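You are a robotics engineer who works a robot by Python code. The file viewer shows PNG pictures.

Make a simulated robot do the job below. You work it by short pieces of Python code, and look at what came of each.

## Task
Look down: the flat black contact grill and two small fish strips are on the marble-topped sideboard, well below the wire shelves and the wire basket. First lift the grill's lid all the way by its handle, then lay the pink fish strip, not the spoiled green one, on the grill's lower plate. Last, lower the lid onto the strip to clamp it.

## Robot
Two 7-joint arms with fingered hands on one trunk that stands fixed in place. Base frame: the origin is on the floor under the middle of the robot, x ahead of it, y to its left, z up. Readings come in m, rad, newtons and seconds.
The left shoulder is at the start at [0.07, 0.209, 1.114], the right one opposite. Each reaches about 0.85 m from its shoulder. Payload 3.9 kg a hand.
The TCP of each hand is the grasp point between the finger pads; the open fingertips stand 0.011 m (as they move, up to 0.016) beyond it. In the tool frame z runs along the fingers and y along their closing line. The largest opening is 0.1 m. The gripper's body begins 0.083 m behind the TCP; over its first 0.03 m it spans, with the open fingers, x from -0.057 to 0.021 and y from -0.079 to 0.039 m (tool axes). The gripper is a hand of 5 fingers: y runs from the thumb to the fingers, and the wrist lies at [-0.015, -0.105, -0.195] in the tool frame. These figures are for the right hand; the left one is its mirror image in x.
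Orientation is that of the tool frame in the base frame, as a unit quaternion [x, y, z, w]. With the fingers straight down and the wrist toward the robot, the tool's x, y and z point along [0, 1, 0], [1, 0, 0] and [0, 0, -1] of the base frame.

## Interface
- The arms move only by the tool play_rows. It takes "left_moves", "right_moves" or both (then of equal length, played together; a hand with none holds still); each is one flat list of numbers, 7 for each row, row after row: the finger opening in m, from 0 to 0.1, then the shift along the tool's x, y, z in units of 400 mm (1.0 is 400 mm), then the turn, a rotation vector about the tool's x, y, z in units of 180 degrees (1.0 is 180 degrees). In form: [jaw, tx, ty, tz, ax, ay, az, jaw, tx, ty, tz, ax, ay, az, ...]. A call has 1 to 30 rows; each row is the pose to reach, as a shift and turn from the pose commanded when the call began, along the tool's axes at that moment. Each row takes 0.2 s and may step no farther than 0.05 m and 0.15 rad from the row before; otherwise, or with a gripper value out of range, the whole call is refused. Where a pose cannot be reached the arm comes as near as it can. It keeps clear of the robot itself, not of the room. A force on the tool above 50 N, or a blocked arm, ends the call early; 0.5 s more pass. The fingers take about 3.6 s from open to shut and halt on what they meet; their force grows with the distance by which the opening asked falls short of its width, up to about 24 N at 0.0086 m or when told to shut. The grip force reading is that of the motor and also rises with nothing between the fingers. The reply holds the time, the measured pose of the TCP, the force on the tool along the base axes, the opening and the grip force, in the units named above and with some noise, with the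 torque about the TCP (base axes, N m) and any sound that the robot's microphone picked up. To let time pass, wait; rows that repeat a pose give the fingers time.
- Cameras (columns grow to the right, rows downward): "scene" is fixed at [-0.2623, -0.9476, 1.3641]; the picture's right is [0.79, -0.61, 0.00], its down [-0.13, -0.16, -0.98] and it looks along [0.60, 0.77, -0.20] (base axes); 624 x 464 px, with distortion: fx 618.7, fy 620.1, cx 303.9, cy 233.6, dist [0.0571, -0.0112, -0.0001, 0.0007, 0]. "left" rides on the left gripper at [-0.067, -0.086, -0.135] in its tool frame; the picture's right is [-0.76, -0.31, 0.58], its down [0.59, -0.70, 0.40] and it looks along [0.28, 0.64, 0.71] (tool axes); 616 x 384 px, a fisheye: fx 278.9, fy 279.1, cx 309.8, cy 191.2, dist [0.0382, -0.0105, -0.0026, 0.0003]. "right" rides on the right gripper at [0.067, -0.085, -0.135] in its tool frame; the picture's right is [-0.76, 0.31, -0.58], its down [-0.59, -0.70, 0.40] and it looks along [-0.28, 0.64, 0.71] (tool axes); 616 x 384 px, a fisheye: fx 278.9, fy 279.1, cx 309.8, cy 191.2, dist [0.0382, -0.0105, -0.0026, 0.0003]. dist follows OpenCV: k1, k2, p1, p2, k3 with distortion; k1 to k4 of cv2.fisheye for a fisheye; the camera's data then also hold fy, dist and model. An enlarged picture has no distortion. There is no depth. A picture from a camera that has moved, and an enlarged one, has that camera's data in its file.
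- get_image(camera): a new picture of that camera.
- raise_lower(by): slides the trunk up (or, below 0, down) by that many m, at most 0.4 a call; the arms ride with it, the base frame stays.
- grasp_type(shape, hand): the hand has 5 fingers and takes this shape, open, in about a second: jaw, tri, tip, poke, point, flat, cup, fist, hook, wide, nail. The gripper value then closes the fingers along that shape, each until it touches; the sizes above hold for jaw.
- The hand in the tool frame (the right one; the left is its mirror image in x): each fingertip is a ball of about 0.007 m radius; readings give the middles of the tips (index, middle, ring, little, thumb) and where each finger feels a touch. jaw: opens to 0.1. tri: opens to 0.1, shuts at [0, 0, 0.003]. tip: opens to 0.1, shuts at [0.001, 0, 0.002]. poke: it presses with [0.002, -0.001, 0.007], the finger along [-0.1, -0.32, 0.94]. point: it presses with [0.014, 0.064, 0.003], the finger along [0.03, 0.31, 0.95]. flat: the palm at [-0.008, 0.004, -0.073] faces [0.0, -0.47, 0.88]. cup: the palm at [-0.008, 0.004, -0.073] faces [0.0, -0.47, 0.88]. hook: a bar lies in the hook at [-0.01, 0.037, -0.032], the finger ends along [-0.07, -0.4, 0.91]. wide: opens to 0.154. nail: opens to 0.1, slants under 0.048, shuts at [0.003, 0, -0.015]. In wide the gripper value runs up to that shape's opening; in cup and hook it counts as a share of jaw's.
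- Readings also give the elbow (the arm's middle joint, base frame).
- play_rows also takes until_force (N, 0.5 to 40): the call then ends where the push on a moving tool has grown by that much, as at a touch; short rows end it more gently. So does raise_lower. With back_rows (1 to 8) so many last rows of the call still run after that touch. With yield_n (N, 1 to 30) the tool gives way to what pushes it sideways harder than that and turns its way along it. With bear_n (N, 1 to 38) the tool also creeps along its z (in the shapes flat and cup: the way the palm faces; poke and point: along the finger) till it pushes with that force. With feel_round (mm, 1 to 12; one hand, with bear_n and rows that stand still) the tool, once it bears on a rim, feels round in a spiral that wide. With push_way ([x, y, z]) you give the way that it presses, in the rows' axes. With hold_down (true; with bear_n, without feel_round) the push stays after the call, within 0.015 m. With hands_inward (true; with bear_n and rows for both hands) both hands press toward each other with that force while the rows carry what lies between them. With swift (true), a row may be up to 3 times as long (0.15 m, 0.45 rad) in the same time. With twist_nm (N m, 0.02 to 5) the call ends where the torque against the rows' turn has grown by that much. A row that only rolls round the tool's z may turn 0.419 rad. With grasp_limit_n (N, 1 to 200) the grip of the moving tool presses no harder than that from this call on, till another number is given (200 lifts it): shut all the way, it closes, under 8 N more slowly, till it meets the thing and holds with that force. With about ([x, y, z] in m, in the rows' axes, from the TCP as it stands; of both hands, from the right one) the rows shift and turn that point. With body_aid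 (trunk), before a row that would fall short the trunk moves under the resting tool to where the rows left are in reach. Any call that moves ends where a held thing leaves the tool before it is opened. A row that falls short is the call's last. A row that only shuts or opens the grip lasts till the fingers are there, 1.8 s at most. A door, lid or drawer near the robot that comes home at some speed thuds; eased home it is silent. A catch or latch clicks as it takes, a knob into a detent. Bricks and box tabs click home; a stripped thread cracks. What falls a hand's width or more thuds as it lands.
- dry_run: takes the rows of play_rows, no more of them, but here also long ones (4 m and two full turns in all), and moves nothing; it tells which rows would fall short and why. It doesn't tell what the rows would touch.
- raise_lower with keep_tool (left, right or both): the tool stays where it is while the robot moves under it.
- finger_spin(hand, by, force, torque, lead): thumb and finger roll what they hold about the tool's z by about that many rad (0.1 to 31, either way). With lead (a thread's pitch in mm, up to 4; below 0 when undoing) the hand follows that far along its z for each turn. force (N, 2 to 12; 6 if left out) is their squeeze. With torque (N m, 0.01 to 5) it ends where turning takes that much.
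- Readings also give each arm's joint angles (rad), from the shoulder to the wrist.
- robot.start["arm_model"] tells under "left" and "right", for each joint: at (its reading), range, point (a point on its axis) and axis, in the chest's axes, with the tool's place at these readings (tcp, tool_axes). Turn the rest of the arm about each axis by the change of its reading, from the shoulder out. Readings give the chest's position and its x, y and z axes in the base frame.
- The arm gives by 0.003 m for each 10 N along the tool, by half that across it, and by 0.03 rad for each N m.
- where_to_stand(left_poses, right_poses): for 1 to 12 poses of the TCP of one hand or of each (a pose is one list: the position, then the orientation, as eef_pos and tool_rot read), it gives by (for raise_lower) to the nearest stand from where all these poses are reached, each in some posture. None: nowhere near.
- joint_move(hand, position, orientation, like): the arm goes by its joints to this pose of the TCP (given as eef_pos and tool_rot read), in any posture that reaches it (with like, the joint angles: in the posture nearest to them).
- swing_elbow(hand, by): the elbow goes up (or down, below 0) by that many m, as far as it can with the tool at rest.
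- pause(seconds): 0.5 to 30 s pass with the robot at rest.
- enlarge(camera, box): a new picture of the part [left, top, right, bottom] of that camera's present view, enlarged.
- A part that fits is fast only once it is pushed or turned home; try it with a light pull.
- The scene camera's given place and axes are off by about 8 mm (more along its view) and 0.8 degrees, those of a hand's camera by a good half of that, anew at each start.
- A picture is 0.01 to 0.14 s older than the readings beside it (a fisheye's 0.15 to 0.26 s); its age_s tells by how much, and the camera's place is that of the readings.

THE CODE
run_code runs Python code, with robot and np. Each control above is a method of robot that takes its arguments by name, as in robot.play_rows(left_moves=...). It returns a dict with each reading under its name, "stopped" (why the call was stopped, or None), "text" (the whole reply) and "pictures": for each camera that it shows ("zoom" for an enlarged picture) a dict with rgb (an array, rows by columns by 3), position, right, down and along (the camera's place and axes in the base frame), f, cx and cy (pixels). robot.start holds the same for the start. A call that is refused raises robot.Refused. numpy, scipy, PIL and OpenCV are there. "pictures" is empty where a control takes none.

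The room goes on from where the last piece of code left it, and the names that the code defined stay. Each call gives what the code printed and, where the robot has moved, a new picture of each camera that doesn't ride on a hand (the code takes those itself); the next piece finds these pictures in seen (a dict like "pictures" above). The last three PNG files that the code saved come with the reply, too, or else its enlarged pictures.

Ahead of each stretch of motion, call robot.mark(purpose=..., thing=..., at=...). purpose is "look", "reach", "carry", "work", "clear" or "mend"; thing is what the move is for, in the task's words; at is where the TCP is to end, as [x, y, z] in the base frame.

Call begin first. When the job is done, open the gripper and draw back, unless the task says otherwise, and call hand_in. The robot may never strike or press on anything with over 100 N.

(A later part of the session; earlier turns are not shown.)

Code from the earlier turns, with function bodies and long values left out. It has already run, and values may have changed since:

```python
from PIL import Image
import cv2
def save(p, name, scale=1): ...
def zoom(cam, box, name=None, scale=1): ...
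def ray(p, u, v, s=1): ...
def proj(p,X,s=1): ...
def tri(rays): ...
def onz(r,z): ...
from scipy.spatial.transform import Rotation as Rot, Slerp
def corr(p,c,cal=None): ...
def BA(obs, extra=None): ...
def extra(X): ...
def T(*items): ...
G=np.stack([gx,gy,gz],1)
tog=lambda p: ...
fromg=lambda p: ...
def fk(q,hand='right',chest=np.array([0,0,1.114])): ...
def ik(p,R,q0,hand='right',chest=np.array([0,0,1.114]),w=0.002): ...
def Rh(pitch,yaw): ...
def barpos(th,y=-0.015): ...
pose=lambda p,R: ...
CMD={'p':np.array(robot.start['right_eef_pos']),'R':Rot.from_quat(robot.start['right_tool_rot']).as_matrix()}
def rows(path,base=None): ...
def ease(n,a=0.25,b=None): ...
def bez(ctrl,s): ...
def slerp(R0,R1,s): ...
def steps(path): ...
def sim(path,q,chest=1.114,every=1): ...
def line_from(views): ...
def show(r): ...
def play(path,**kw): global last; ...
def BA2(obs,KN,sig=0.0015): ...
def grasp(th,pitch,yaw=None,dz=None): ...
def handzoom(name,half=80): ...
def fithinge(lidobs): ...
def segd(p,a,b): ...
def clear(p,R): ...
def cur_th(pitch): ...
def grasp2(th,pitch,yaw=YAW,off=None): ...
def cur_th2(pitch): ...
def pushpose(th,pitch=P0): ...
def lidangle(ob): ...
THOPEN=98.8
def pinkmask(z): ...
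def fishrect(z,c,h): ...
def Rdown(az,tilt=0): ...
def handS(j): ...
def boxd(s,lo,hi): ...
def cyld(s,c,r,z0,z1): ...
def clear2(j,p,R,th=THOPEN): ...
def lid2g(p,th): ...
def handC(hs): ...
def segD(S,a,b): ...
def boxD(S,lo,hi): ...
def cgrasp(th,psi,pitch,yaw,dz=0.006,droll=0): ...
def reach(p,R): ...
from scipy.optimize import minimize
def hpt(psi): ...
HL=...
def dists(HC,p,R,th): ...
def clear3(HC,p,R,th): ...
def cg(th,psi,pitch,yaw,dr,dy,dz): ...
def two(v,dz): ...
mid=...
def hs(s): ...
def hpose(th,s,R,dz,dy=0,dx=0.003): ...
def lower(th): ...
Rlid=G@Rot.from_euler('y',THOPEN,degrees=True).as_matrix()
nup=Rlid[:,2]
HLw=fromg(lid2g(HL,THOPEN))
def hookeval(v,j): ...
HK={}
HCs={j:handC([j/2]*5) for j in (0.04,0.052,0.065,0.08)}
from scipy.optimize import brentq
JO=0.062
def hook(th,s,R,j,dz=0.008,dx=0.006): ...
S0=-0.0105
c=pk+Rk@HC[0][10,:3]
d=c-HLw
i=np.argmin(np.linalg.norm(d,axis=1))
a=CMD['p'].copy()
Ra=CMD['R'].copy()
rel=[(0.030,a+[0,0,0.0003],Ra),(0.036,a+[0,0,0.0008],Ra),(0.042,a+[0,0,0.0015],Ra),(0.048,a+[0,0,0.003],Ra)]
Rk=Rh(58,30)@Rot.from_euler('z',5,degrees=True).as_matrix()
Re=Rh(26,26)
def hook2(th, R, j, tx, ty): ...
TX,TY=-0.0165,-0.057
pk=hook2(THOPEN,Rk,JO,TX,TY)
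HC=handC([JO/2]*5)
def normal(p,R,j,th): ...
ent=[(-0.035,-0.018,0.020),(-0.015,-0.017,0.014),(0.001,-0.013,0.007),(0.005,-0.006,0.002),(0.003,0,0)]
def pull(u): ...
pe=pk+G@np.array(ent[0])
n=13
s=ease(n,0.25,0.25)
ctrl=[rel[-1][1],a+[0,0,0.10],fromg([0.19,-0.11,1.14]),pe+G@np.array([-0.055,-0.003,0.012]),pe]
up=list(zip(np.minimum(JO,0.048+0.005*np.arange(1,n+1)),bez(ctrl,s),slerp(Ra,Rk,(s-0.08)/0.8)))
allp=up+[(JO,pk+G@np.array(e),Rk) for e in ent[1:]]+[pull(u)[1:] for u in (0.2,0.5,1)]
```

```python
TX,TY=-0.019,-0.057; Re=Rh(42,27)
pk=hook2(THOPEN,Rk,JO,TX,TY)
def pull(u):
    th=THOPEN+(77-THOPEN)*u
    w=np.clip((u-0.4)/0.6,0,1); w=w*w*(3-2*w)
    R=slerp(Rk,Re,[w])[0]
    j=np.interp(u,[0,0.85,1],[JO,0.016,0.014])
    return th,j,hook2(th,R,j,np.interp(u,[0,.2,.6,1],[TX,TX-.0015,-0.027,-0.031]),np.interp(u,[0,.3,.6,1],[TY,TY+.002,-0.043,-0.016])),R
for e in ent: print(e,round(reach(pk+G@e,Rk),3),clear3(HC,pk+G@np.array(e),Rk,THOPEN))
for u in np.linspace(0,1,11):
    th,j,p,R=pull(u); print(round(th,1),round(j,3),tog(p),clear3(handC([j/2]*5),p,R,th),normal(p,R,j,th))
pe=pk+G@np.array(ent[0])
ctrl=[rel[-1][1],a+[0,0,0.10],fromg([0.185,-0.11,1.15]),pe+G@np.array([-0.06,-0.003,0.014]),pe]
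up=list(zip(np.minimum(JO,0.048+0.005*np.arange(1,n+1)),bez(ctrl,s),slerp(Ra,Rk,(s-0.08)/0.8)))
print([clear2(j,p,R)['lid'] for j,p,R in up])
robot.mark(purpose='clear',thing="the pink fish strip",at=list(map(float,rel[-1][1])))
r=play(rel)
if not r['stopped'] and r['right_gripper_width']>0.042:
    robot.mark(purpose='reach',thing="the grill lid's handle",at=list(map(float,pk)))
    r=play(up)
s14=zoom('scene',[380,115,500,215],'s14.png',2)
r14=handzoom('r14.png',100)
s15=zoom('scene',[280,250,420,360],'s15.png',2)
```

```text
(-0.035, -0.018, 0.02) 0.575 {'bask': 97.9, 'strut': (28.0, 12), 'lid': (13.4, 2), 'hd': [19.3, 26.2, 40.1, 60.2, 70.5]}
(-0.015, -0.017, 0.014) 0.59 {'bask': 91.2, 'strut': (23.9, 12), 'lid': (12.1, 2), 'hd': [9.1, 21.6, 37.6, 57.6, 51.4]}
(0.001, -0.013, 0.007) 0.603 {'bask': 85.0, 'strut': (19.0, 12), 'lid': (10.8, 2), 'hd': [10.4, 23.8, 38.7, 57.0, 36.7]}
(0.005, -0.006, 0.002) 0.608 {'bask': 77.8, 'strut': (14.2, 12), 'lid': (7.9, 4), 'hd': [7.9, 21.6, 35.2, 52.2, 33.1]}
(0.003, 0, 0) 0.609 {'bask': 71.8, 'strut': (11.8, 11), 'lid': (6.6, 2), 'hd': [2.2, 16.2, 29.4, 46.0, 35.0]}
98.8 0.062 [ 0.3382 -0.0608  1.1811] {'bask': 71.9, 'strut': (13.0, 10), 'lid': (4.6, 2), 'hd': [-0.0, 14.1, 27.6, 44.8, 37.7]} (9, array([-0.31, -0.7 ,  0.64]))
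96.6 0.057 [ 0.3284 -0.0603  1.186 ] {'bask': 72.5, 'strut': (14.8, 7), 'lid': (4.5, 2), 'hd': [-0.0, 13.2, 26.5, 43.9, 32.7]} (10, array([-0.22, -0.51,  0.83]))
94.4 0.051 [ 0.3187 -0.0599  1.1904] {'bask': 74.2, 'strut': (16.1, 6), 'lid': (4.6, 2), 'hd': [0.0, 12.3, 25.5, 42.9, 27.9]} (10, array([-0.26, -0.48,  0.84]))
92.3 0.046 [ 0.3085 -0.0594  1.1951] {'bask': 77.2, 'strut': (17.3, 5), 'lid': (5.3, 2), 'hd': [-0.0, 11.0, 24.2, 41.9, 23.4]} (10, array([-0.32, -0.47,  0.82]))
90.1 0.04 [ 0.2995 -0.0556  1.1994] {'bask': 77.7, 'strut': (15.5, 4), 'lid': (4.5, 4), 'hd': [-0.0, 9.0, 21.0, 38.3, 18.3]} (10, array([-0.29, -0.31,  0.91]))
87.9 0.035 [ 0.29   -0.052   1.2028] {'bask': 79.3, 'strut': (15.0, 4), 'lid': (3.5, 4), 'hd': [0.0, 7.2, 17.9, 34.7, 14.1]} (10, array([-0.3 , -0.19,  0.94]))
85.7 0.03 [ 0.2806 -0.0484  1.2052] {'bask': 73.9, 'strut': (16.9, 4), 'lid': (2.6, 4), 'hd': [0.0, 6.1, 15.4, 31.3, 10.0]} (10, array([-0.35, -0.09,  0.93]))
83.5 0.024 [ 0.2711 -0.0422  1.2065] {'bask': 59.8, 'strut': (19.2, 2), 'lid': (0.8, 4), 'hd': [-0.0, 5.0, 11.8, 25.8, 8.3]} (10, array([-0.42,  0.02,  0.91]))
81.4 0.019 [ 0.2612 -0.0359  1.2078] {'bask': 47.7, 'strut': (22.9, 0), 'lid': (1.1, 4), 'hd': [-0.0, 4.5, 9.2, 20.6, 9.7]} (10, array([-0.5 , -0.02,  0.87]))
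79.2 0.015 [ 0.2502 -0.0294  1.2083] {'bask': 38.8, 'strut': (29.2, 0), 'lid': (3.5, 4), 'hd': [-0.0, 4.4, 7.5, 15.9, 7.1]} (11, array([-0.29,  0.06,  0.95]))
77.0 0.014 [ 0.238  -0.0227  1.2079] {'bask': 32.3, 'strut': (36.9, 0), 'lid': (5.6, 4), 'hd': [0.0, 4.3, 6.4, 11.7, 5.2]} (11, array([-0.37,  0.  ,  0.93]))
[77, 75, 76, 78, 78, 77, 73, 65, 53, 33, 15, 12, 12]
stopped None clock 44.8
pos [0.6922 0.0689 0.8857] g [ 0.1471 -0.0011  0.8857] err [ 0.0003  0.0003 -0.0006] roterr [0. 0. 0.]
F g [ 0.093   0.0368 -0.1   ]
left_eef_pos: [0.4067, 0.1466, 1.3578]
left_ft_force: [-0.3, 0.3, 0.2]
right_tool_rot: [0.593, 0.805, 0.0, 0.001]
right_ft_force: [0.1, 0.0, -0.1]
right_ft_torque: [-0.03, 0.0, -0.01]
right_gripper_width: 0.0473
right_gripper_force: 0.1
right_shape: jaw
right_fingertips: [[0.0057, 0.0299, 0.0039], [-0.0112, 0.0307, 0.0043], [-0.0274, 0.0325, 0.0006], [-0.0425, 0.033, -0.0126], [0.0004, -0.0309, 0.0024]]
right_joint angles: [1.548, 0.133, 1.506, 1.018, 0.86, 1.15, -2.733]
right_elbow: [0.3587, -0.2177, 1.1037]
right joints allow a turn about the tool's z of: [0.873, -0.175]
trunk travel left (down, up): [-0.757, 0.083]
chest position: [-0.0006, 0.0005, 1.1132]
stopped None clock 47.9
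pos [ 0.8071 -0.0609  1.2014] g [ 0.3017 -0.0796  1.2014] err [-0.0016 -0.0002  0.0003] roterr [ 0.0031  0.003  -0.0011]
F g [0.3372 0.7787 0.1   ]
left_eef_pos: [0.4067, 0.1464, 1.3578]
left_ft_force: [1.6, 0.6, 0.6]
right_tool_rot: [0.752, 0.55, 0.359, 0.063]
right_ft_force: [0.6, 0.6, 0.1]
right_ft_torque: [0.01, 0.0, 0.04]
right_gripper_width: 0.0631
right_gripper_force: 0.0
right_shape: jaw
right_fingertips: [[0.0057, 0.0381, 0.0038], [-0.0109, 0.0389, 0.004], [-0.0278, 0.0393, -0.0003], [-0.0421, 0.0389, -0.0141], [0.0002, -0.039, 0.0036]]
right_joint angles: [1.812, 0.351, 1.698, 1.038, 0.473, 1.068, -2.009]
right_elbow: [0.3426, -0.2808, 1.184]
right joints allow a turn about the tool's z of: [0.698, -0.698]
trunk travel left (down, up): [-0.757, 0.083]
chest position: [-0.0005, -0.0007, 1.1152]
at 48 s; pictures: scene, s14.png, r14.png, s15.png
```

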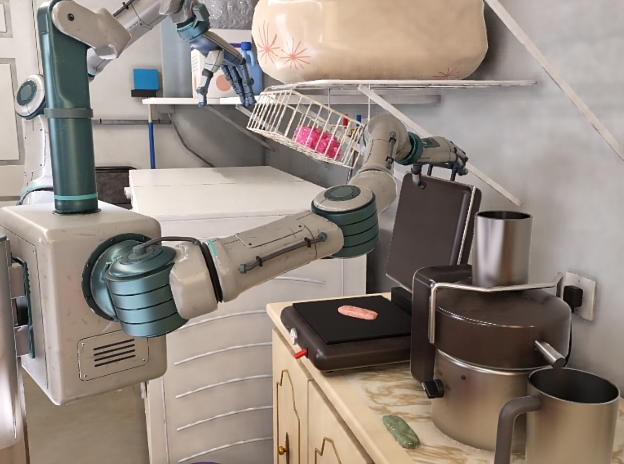

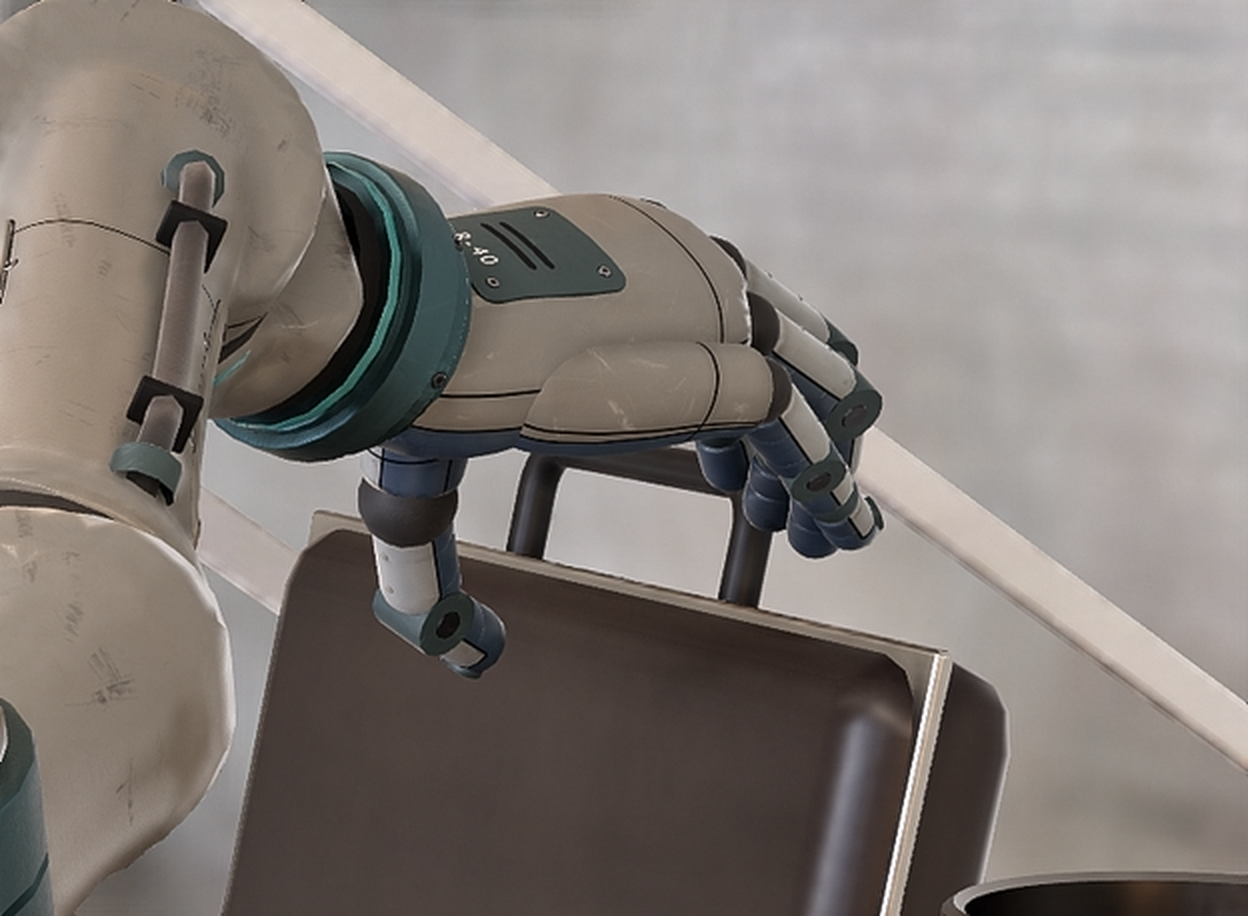

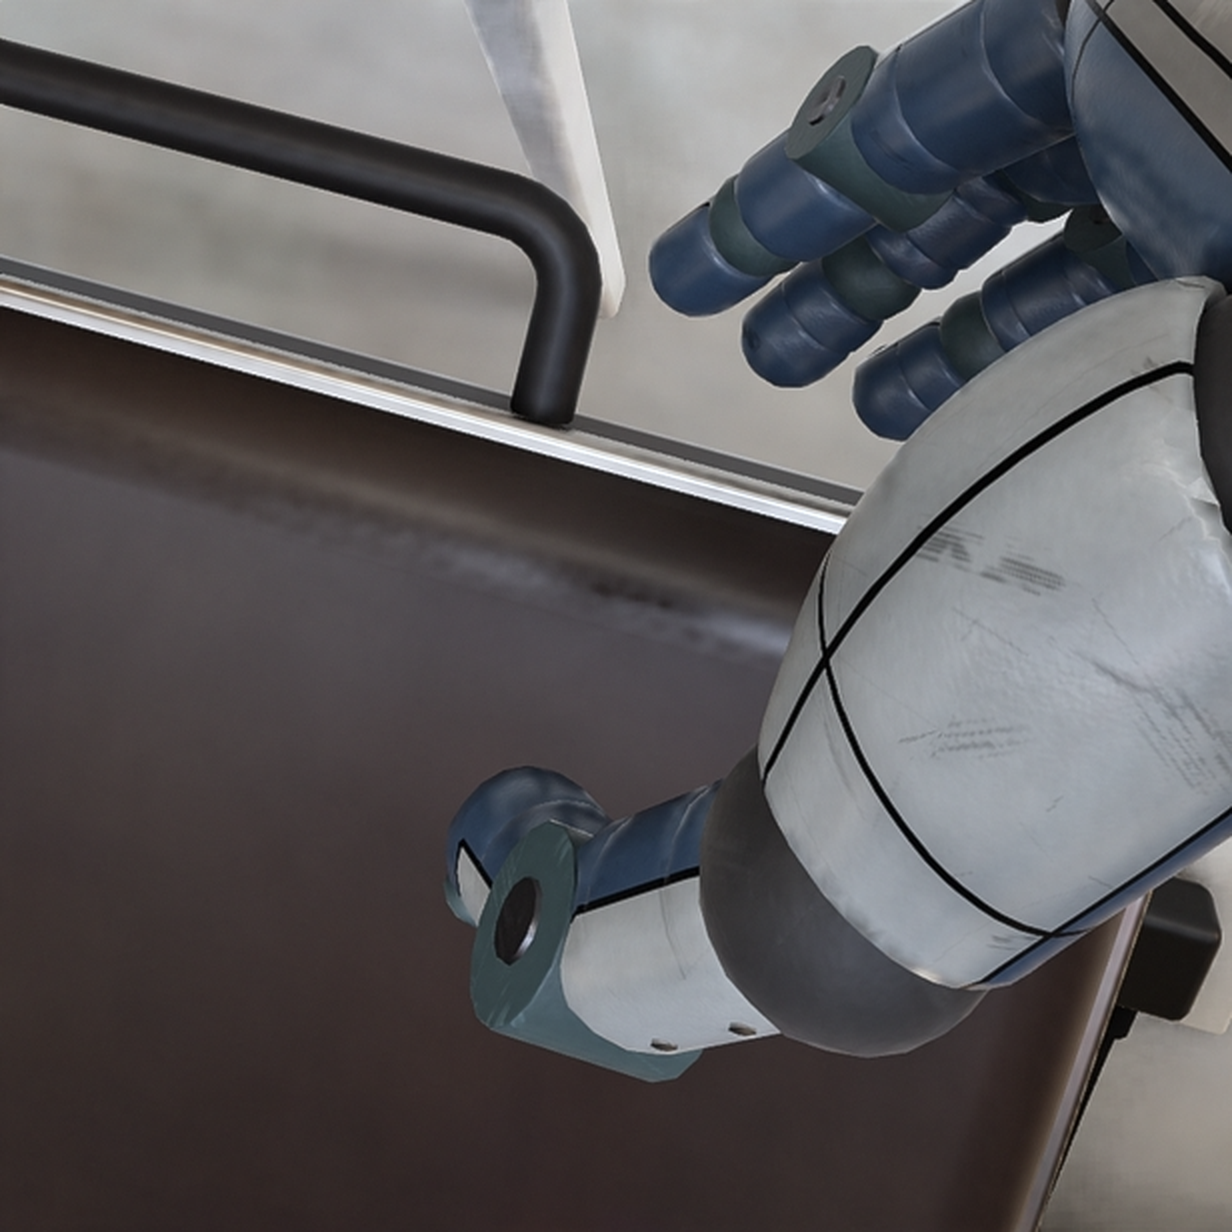

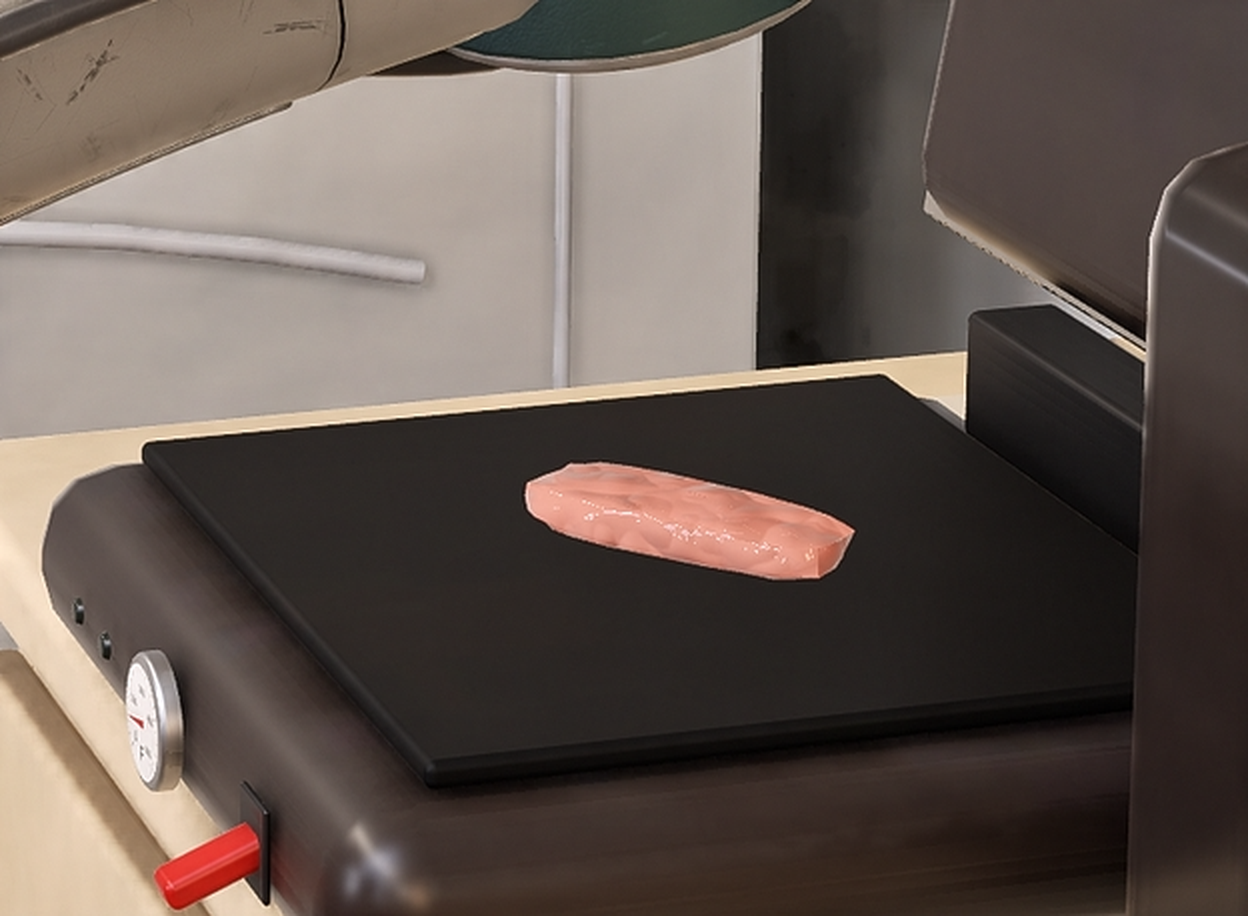

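```python
def overlay(z,c,name,th,j):
    im=cv2.resize(np.asarray(z['rgb']).astype(np.uint8),None,fx=2,fy=2,interpolation=cv2.INTER_CUBIC); q=corr(z,c)
    for u,v in proj(q,fromg(lid2g(HL[::3],th)),2): cv2.circle(im,(int(u),int(v)),2,(0,255,0),-1)
    Rt=Rot.from_quat(last['right_tool_rot']).as_matrix(); pt=np.array(last['right_eef_pos']); H,idx=handC([j/2]*5)
    for k in [4,8,12,17,25,30,38,43,51,60,64]:
        P_=pt+Rt@H[k,:3]; u,v=proj(q,P_,2)[0]; cv2.circle(im,(int(u),int(v)),int(2*z['f']*H[k,3]/((P_-q['position'])@q['along'])),(255,255,0),1)
    Image.fromarray(im).save(name)
l14=zoom('left',[320,0,430,90])
overlay(r14,'right','o1.png',THOPEN,JO);overlay(s14,'scene','o2.png',THOPEN,JO);overlay(l14,'left','o3.png',THOPEN,JO)
```

```text
at 48 s; pictures: o1.png, o2.png, o3.png
```

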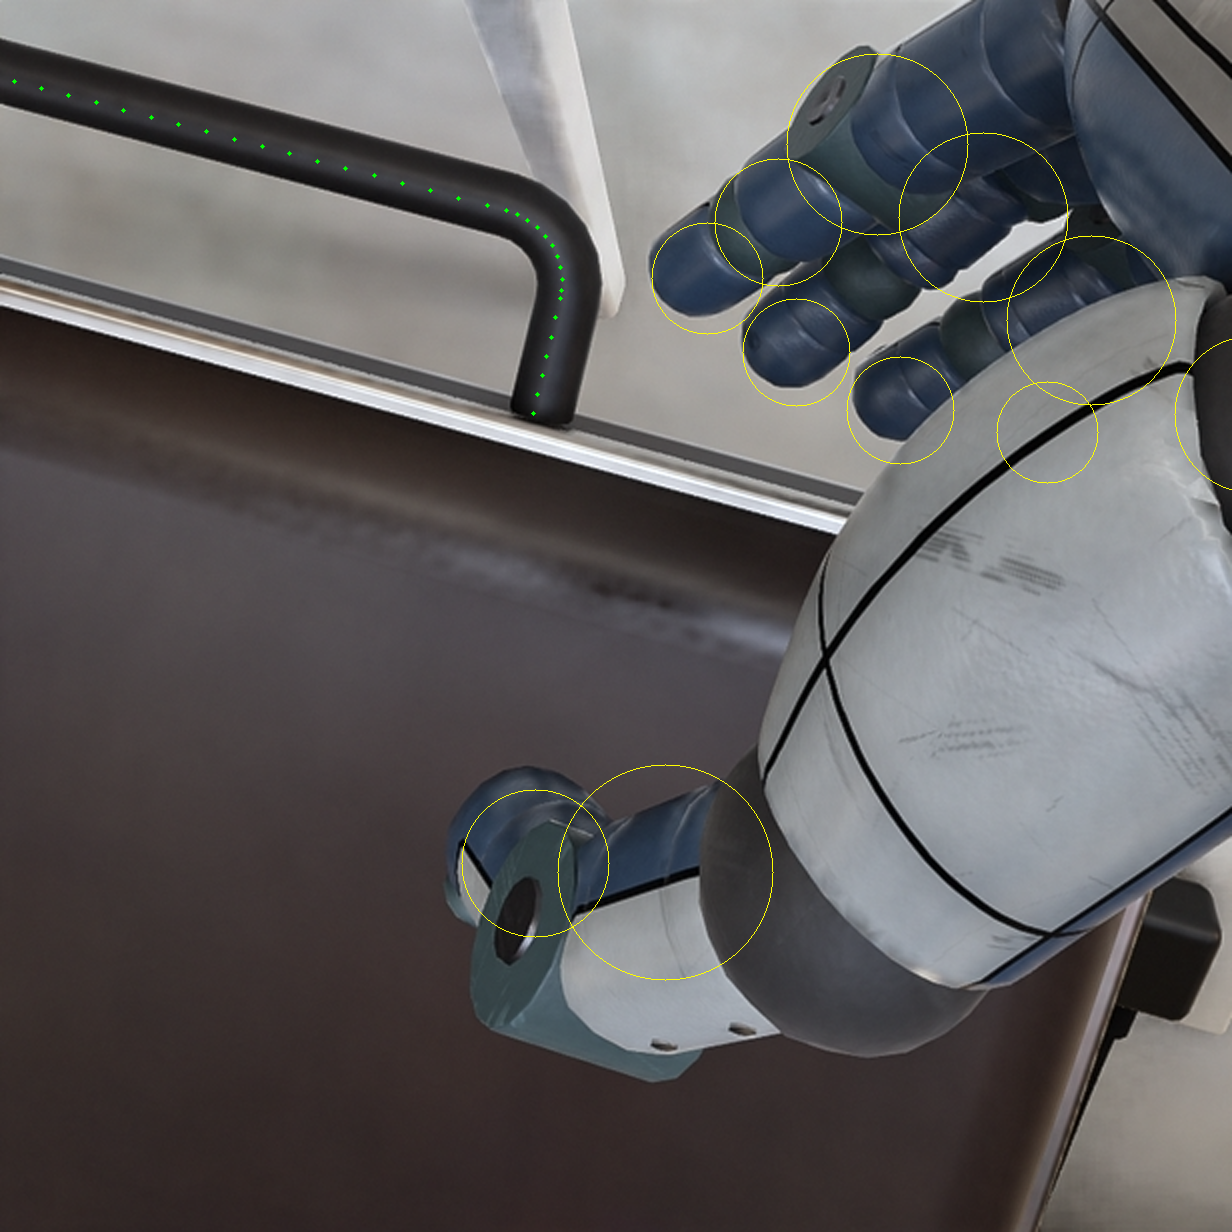

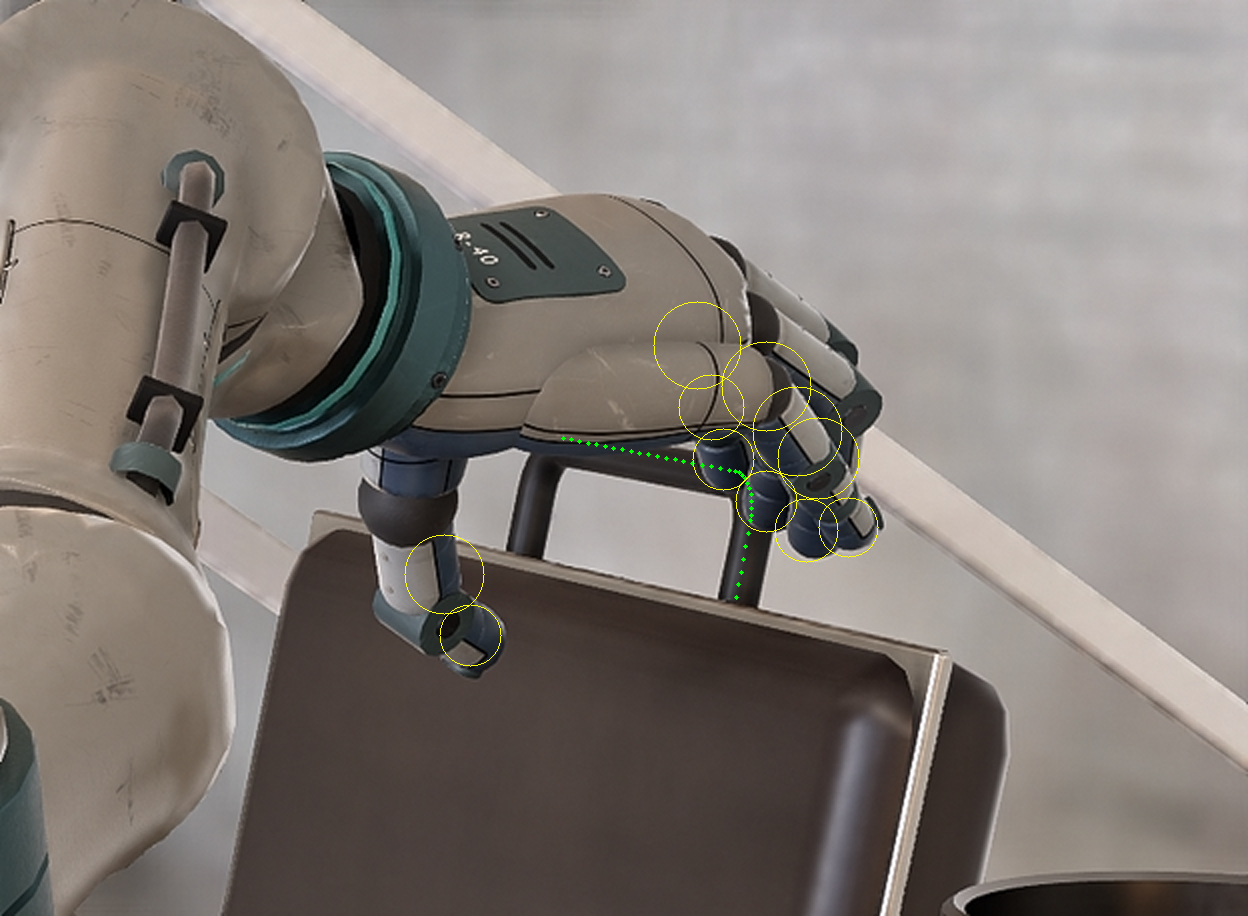

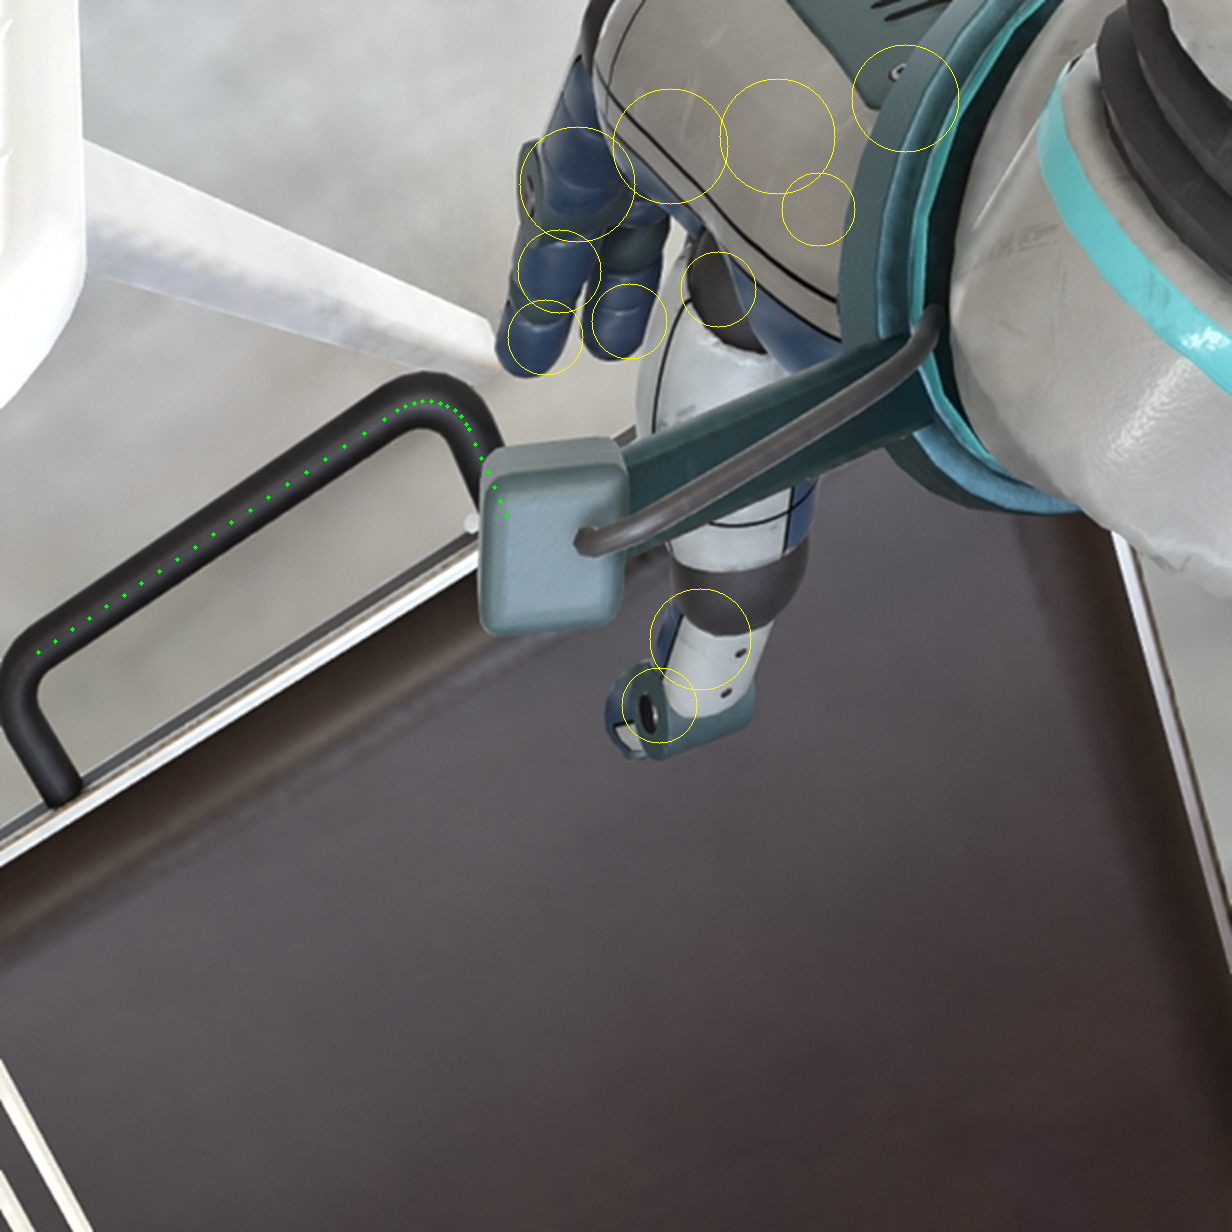

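```python
ent2=[(-0.027,-0.018,0.018),(-0.013,-0.017,0.0135),(0.001,-0.013,0.007),(0.006,-0.005,0.002),(0.005,0.001,0.0)]
path=[(JO,pk+G@np.array(e),Rk) for e in ent2]
us=[0.02,0.07,0.14,0.23,0.33,0.43,0.53,0.63,0.72,0.81,0.89,0.96,1.0]
path+=[pull(u)[1:] for u in us]
print(steps(path))
robot.mark(purpose='work',thing="the grill's lid",at=list(map(float,path[-1][1])))
r=play(path,grasp_limit_n=15)
s16=zoom('scene',[330,110,490,300],'s16.png',2)
r16=handzoom('r16.png')
l16=zoom('left',[300,20,500,240],'l16.png',2)
```

```text
(np.float64(0.01594521871910202), 0.07405917405273035)
stopped None clock 51.9
pos [0.7697 0.0128 1.2066] g [ 0.2398 -0.0248  1.2066] err [ 0.0009 -0.0026 -0.0013] roterr [-0.0007  0.0009  0.0061]
F g [ 0.8555 -4.6085 -0.6   ]
left_eef_pos: [0.4076, 0.146, 1.3578]
left_ft_force: [-0.4, -0.2, -1.1]
right_tool_rot: [0.683, 0.576, 0.4, 0.206]
right_ft_force: [-0.9, -4.6, -0.6]
right_ft_torque: [0.07, -0.03, -0.02]
right_gripper_width: 0.0173
right_gripper_force: 13.1
right_shape: jaw
right_fingertips: [[0.0051, 0.0137, 0.0035], [-0.0104, 0.0102, 0.0006], [-0.0283, 0.019, -0.0007], [-0.0438, 0.0121, -0.0117], [0.0006, -0.0037, -0.0018]]
right_touch: [[0.0064, 0.0101, -0.0028], -, -, -, [0.0025, 0.0012, -0.0045]]
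right_joint angles: [1.855, 0.318, 1.525, 1.29, 0.038, 1.171, -1.737]
right_elbow: [0.3432, -0.2721, 1.192]
right joints allow a turn about the tool's z of: [1.222, -0.873]
trunk travel left (down, up): [-0.757, 0.083]
chest position: [-0.0002, -0.0011, 1.1151]
at 52 s; pictures: scene, s16.png, r16.png, l16.png
```

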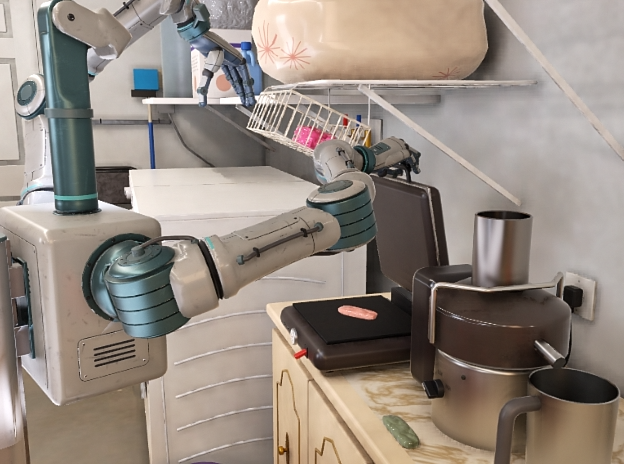

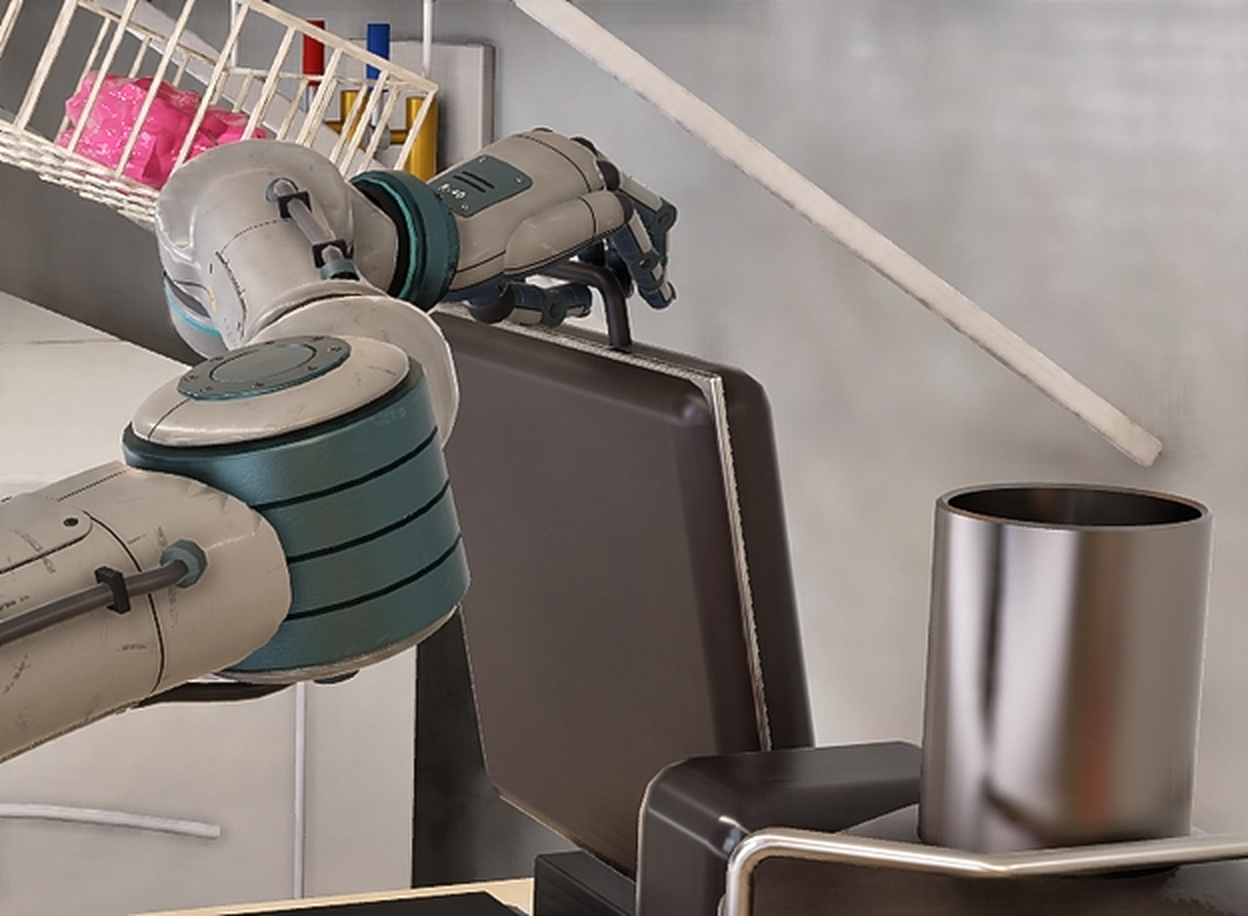

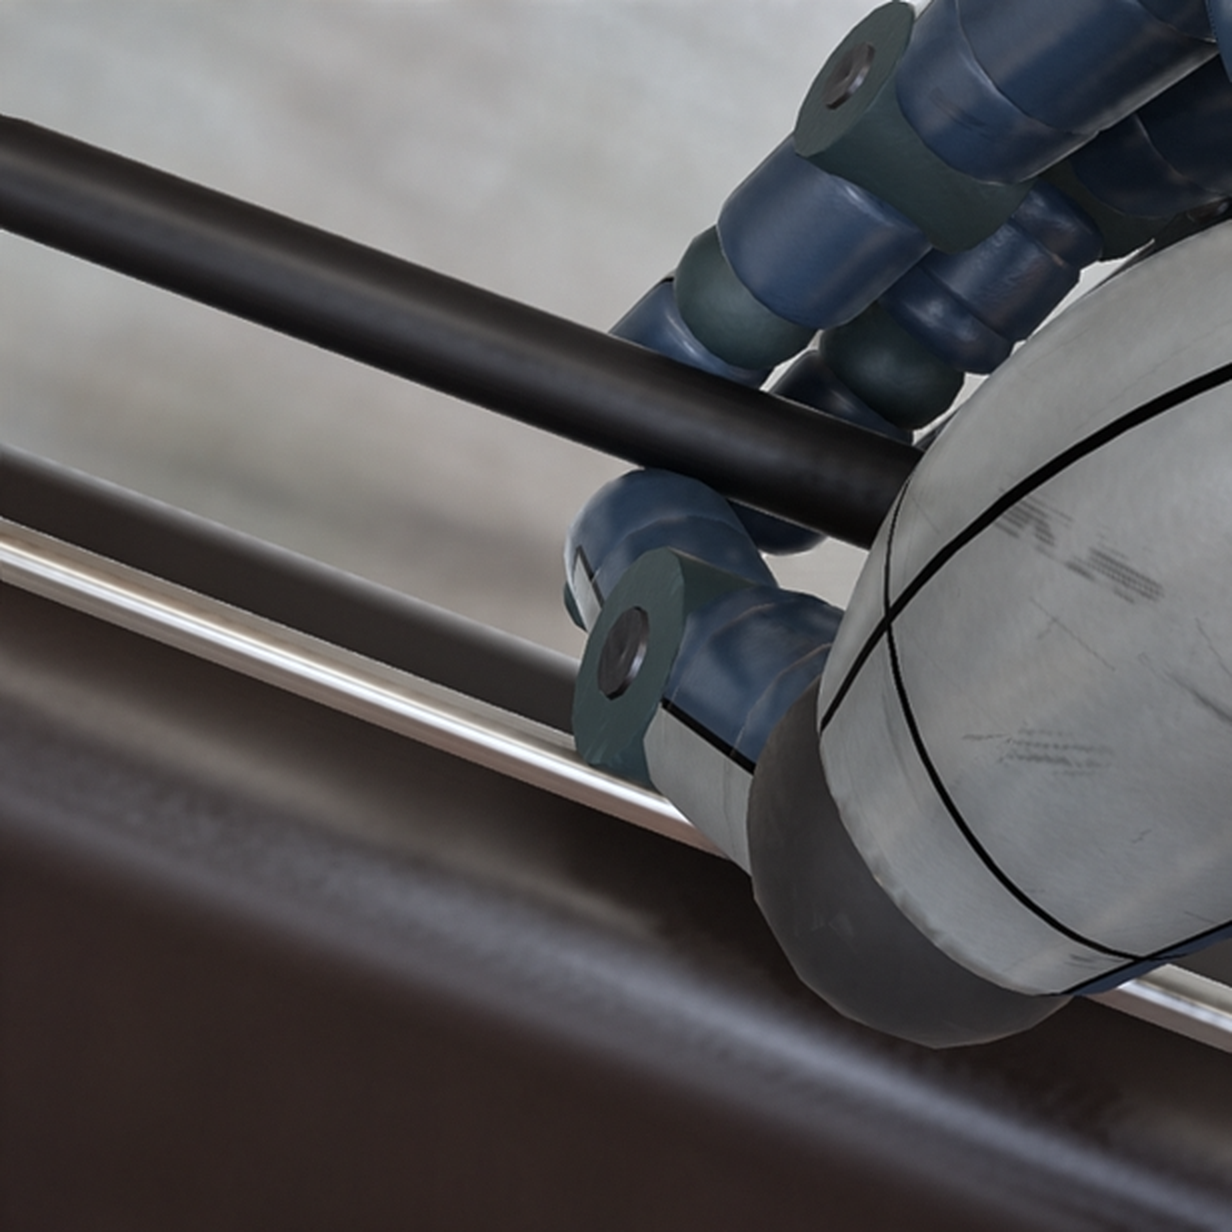

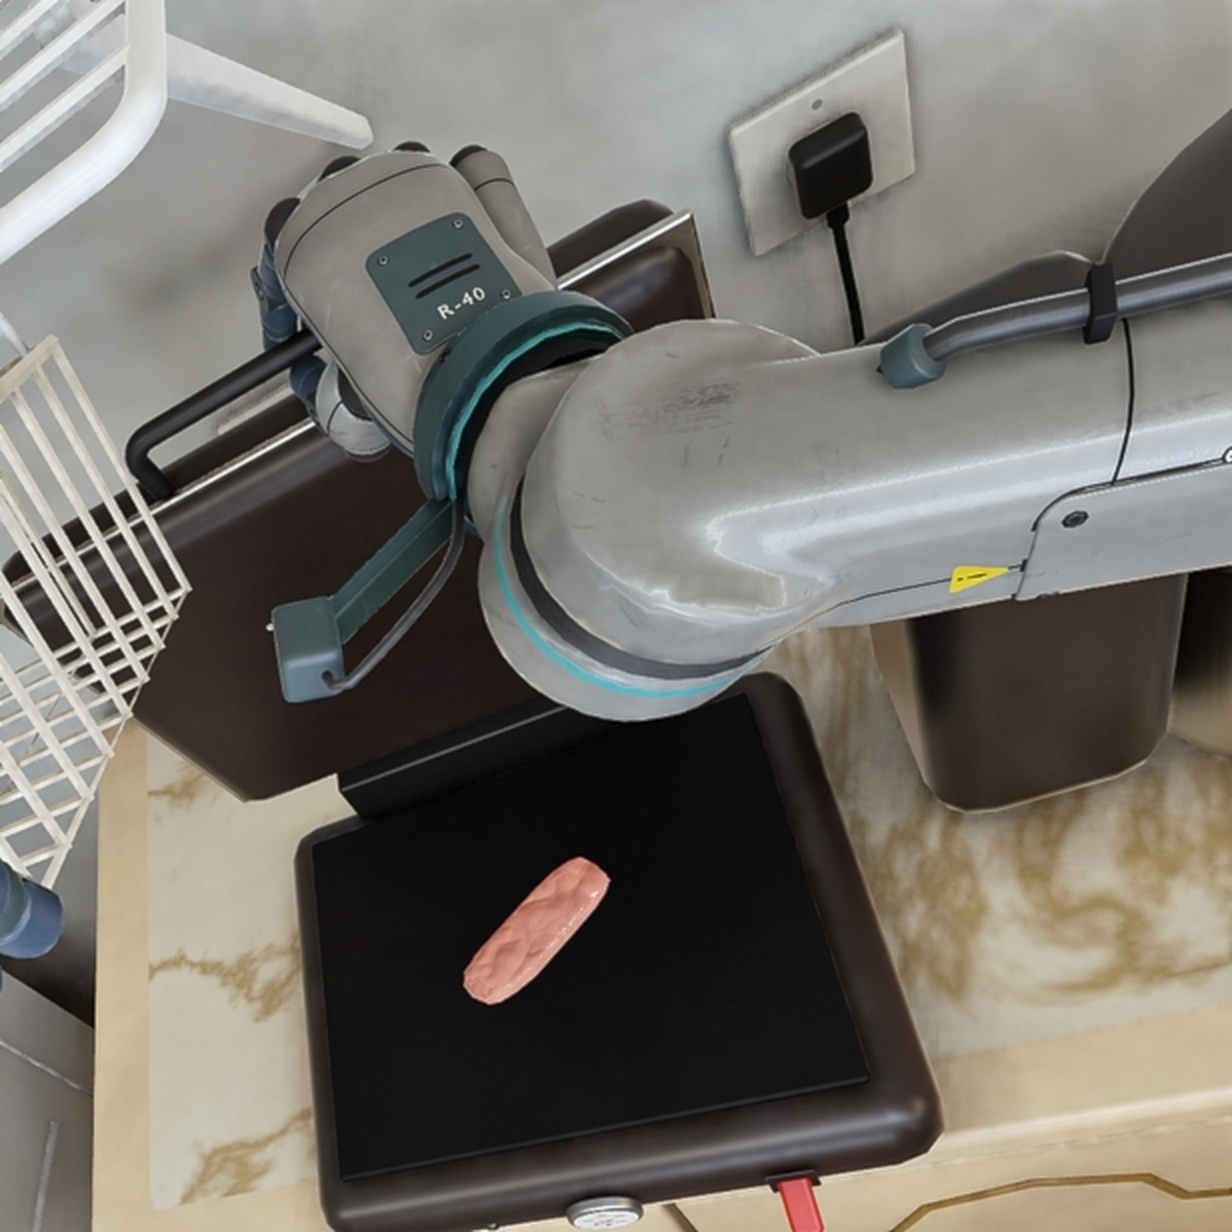

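```python
t0,_=lidangle([('rimFR','scene',s16,717,378),('hR','scene',s16,620,346)]); print(t0)
off0=(fromg(lid2g([-0.030,-0.025,0.909],t0))-np.array(last['right_eef_pos']))@CMD['R']; print(off0)
def lower(th):
    R=Rh(np.interp(th,[0,22,t0],[16,16,42]),np.interp(th,[0,t0],[24,27]))
    w=np.interp(th,[50,t0],[1,0])
    off=off0*(1-w)+np.array([off0[0],0.003,-0.0065])*w
    return fromg(lid2g([-0.030,-0.025,0.909],th))-R@off,R
ths=t0+(4.5-t0)*ease(20,0.25,0.35)
path=[(0.0,*lower(t)) for t in ths]
print(steps(path))
for t in (75,68,60,50,30,10,0): print(t,clear3(handC([0.003,0,0,0.008,-0.002]),*lower(t),t))
d=robot.dry_run(right_moves=rows(path+[(0,*lower(-1))]))['text']; print(d)
assert d.startswith('every') and abs(off0[2]+0.008)<0.004 and abs(off0[1]-0.006)<0.004
robot.mark(purpose='work',thing="the grill's lid",at=list(map(float,lower(0)[0])))
r=play(path)
s17=zoom('scene',[260,260,420,380],'s17.png',2)
r17=handzoom('r17.png',100)
l17=zoom('left',[330,100,510,280],'l17.png',2)
```

```text
78.14717674996946
[ 0.0022  0.0073 -0.0048]
(np.float64(0.02946693863674921), 0.042661675793342395)
75 {'bask': 37.0, 'strut': (50.7, 0), 'lid': (9.5, 4), 'hd': [-8.3, -5.7, -3.3, 9.7, 0.8]}
68 {'bask': 51.4, 'strut': (82.9, 13), 'lid': (9.2, 2), 'hd': [-7.2, -4.6, -2.7, 10.0, -0.2]}
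60 {'bask': 45.6, 'strut': (122.2, 15), 'lid': (8.7, 2), 'hd': [-5.9, -3.4, -2.0, 10.3, -1.2]}
50 {'bask': 68.7, 'strut': (174.3, 17), 'lid': (8.0, 2), 'hd': [-4.3, -1.8, -1.3, 10.7, -2.5]}
30 {'bask': 163.3, 'strut': (288.9, 17), 'lid': (6.6, 2), 'hd': [-4.3, -1.9, -4.1, 9.2, -2.5]}
10 {'bask': 270.8, 'strut': (401.1, 17), 'lid': (5.6, 2), 'hd': [-4.2, -1.9, -7.7, 6.6, -2.5]}
0 {'bask': 323.3, 'strut': (452.0, 17), 'lid': (4.6, 2), 'hd': [-4.2, -2.0, -9.7, 5.0, -2.5]}
every row is in reach
right fingertips at the last pose, as now bent (base frame): [[0.53, 0.115, 0.911], [0.528, 0.1, 0.907], [0.53, 0.081, 0.913], [0.518, 0.066, 0.908], [0.521, 0.112, 0.895]]
stopped None clock 56.4
pos [0.529  0.1078 0.9288] g [-0.019  -0.025   0.9288] err [ 0.0028 -0.0018 -0.0008] roterr [-0.0025 -0.0031 -0.0039]
F g [ 3.7757  1.6014 -2.5   ]
left_eef_pos: [0.4083, 0.1473, 1.3578]
left_ft_force: [-0.2, -0.4, 0.3]
right_tool_rot: [0.574, 0.543, 0.468, 0.395]
right_ft_force: [4.1, 0.1, -2.5]
right_ft_torque: [-0.21, -0.21, -0.26]
right_gripper_width: 0.0013
right_gripper_force: 15.0
right_shape: jaw
right_fingertips: [[0.0066, 0.0095, 0.0023], [-0.0102, 0.0029, 0.0011], [-0.0259, 0.014, -0.001], [-0.0425, 0.0048, -0.0116], [0.0005, -0.0053, 0.0009]]
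right_touch: [[0.0071, 0.0062, -0.005], -, [-0.0298, 0.0144, 0.0058], -, [0.0023, -0.0029, -0.0059]]
right_joint angles: [1.812, -0.347, 0.651, 1.71, -1.035, 2.812, -1.751]
right_elbow: [0.332, -0.0915, 1.1561]
right joints allow a turn about the tool's z of: [0.0, -2.094]
trunk travel left (down, up): [-0.757, 0.083]
chest position: [0.001, 0.0004, 1.1146]
at 56 s; pictures: scene, s17.png, r17.png, l17.png
```

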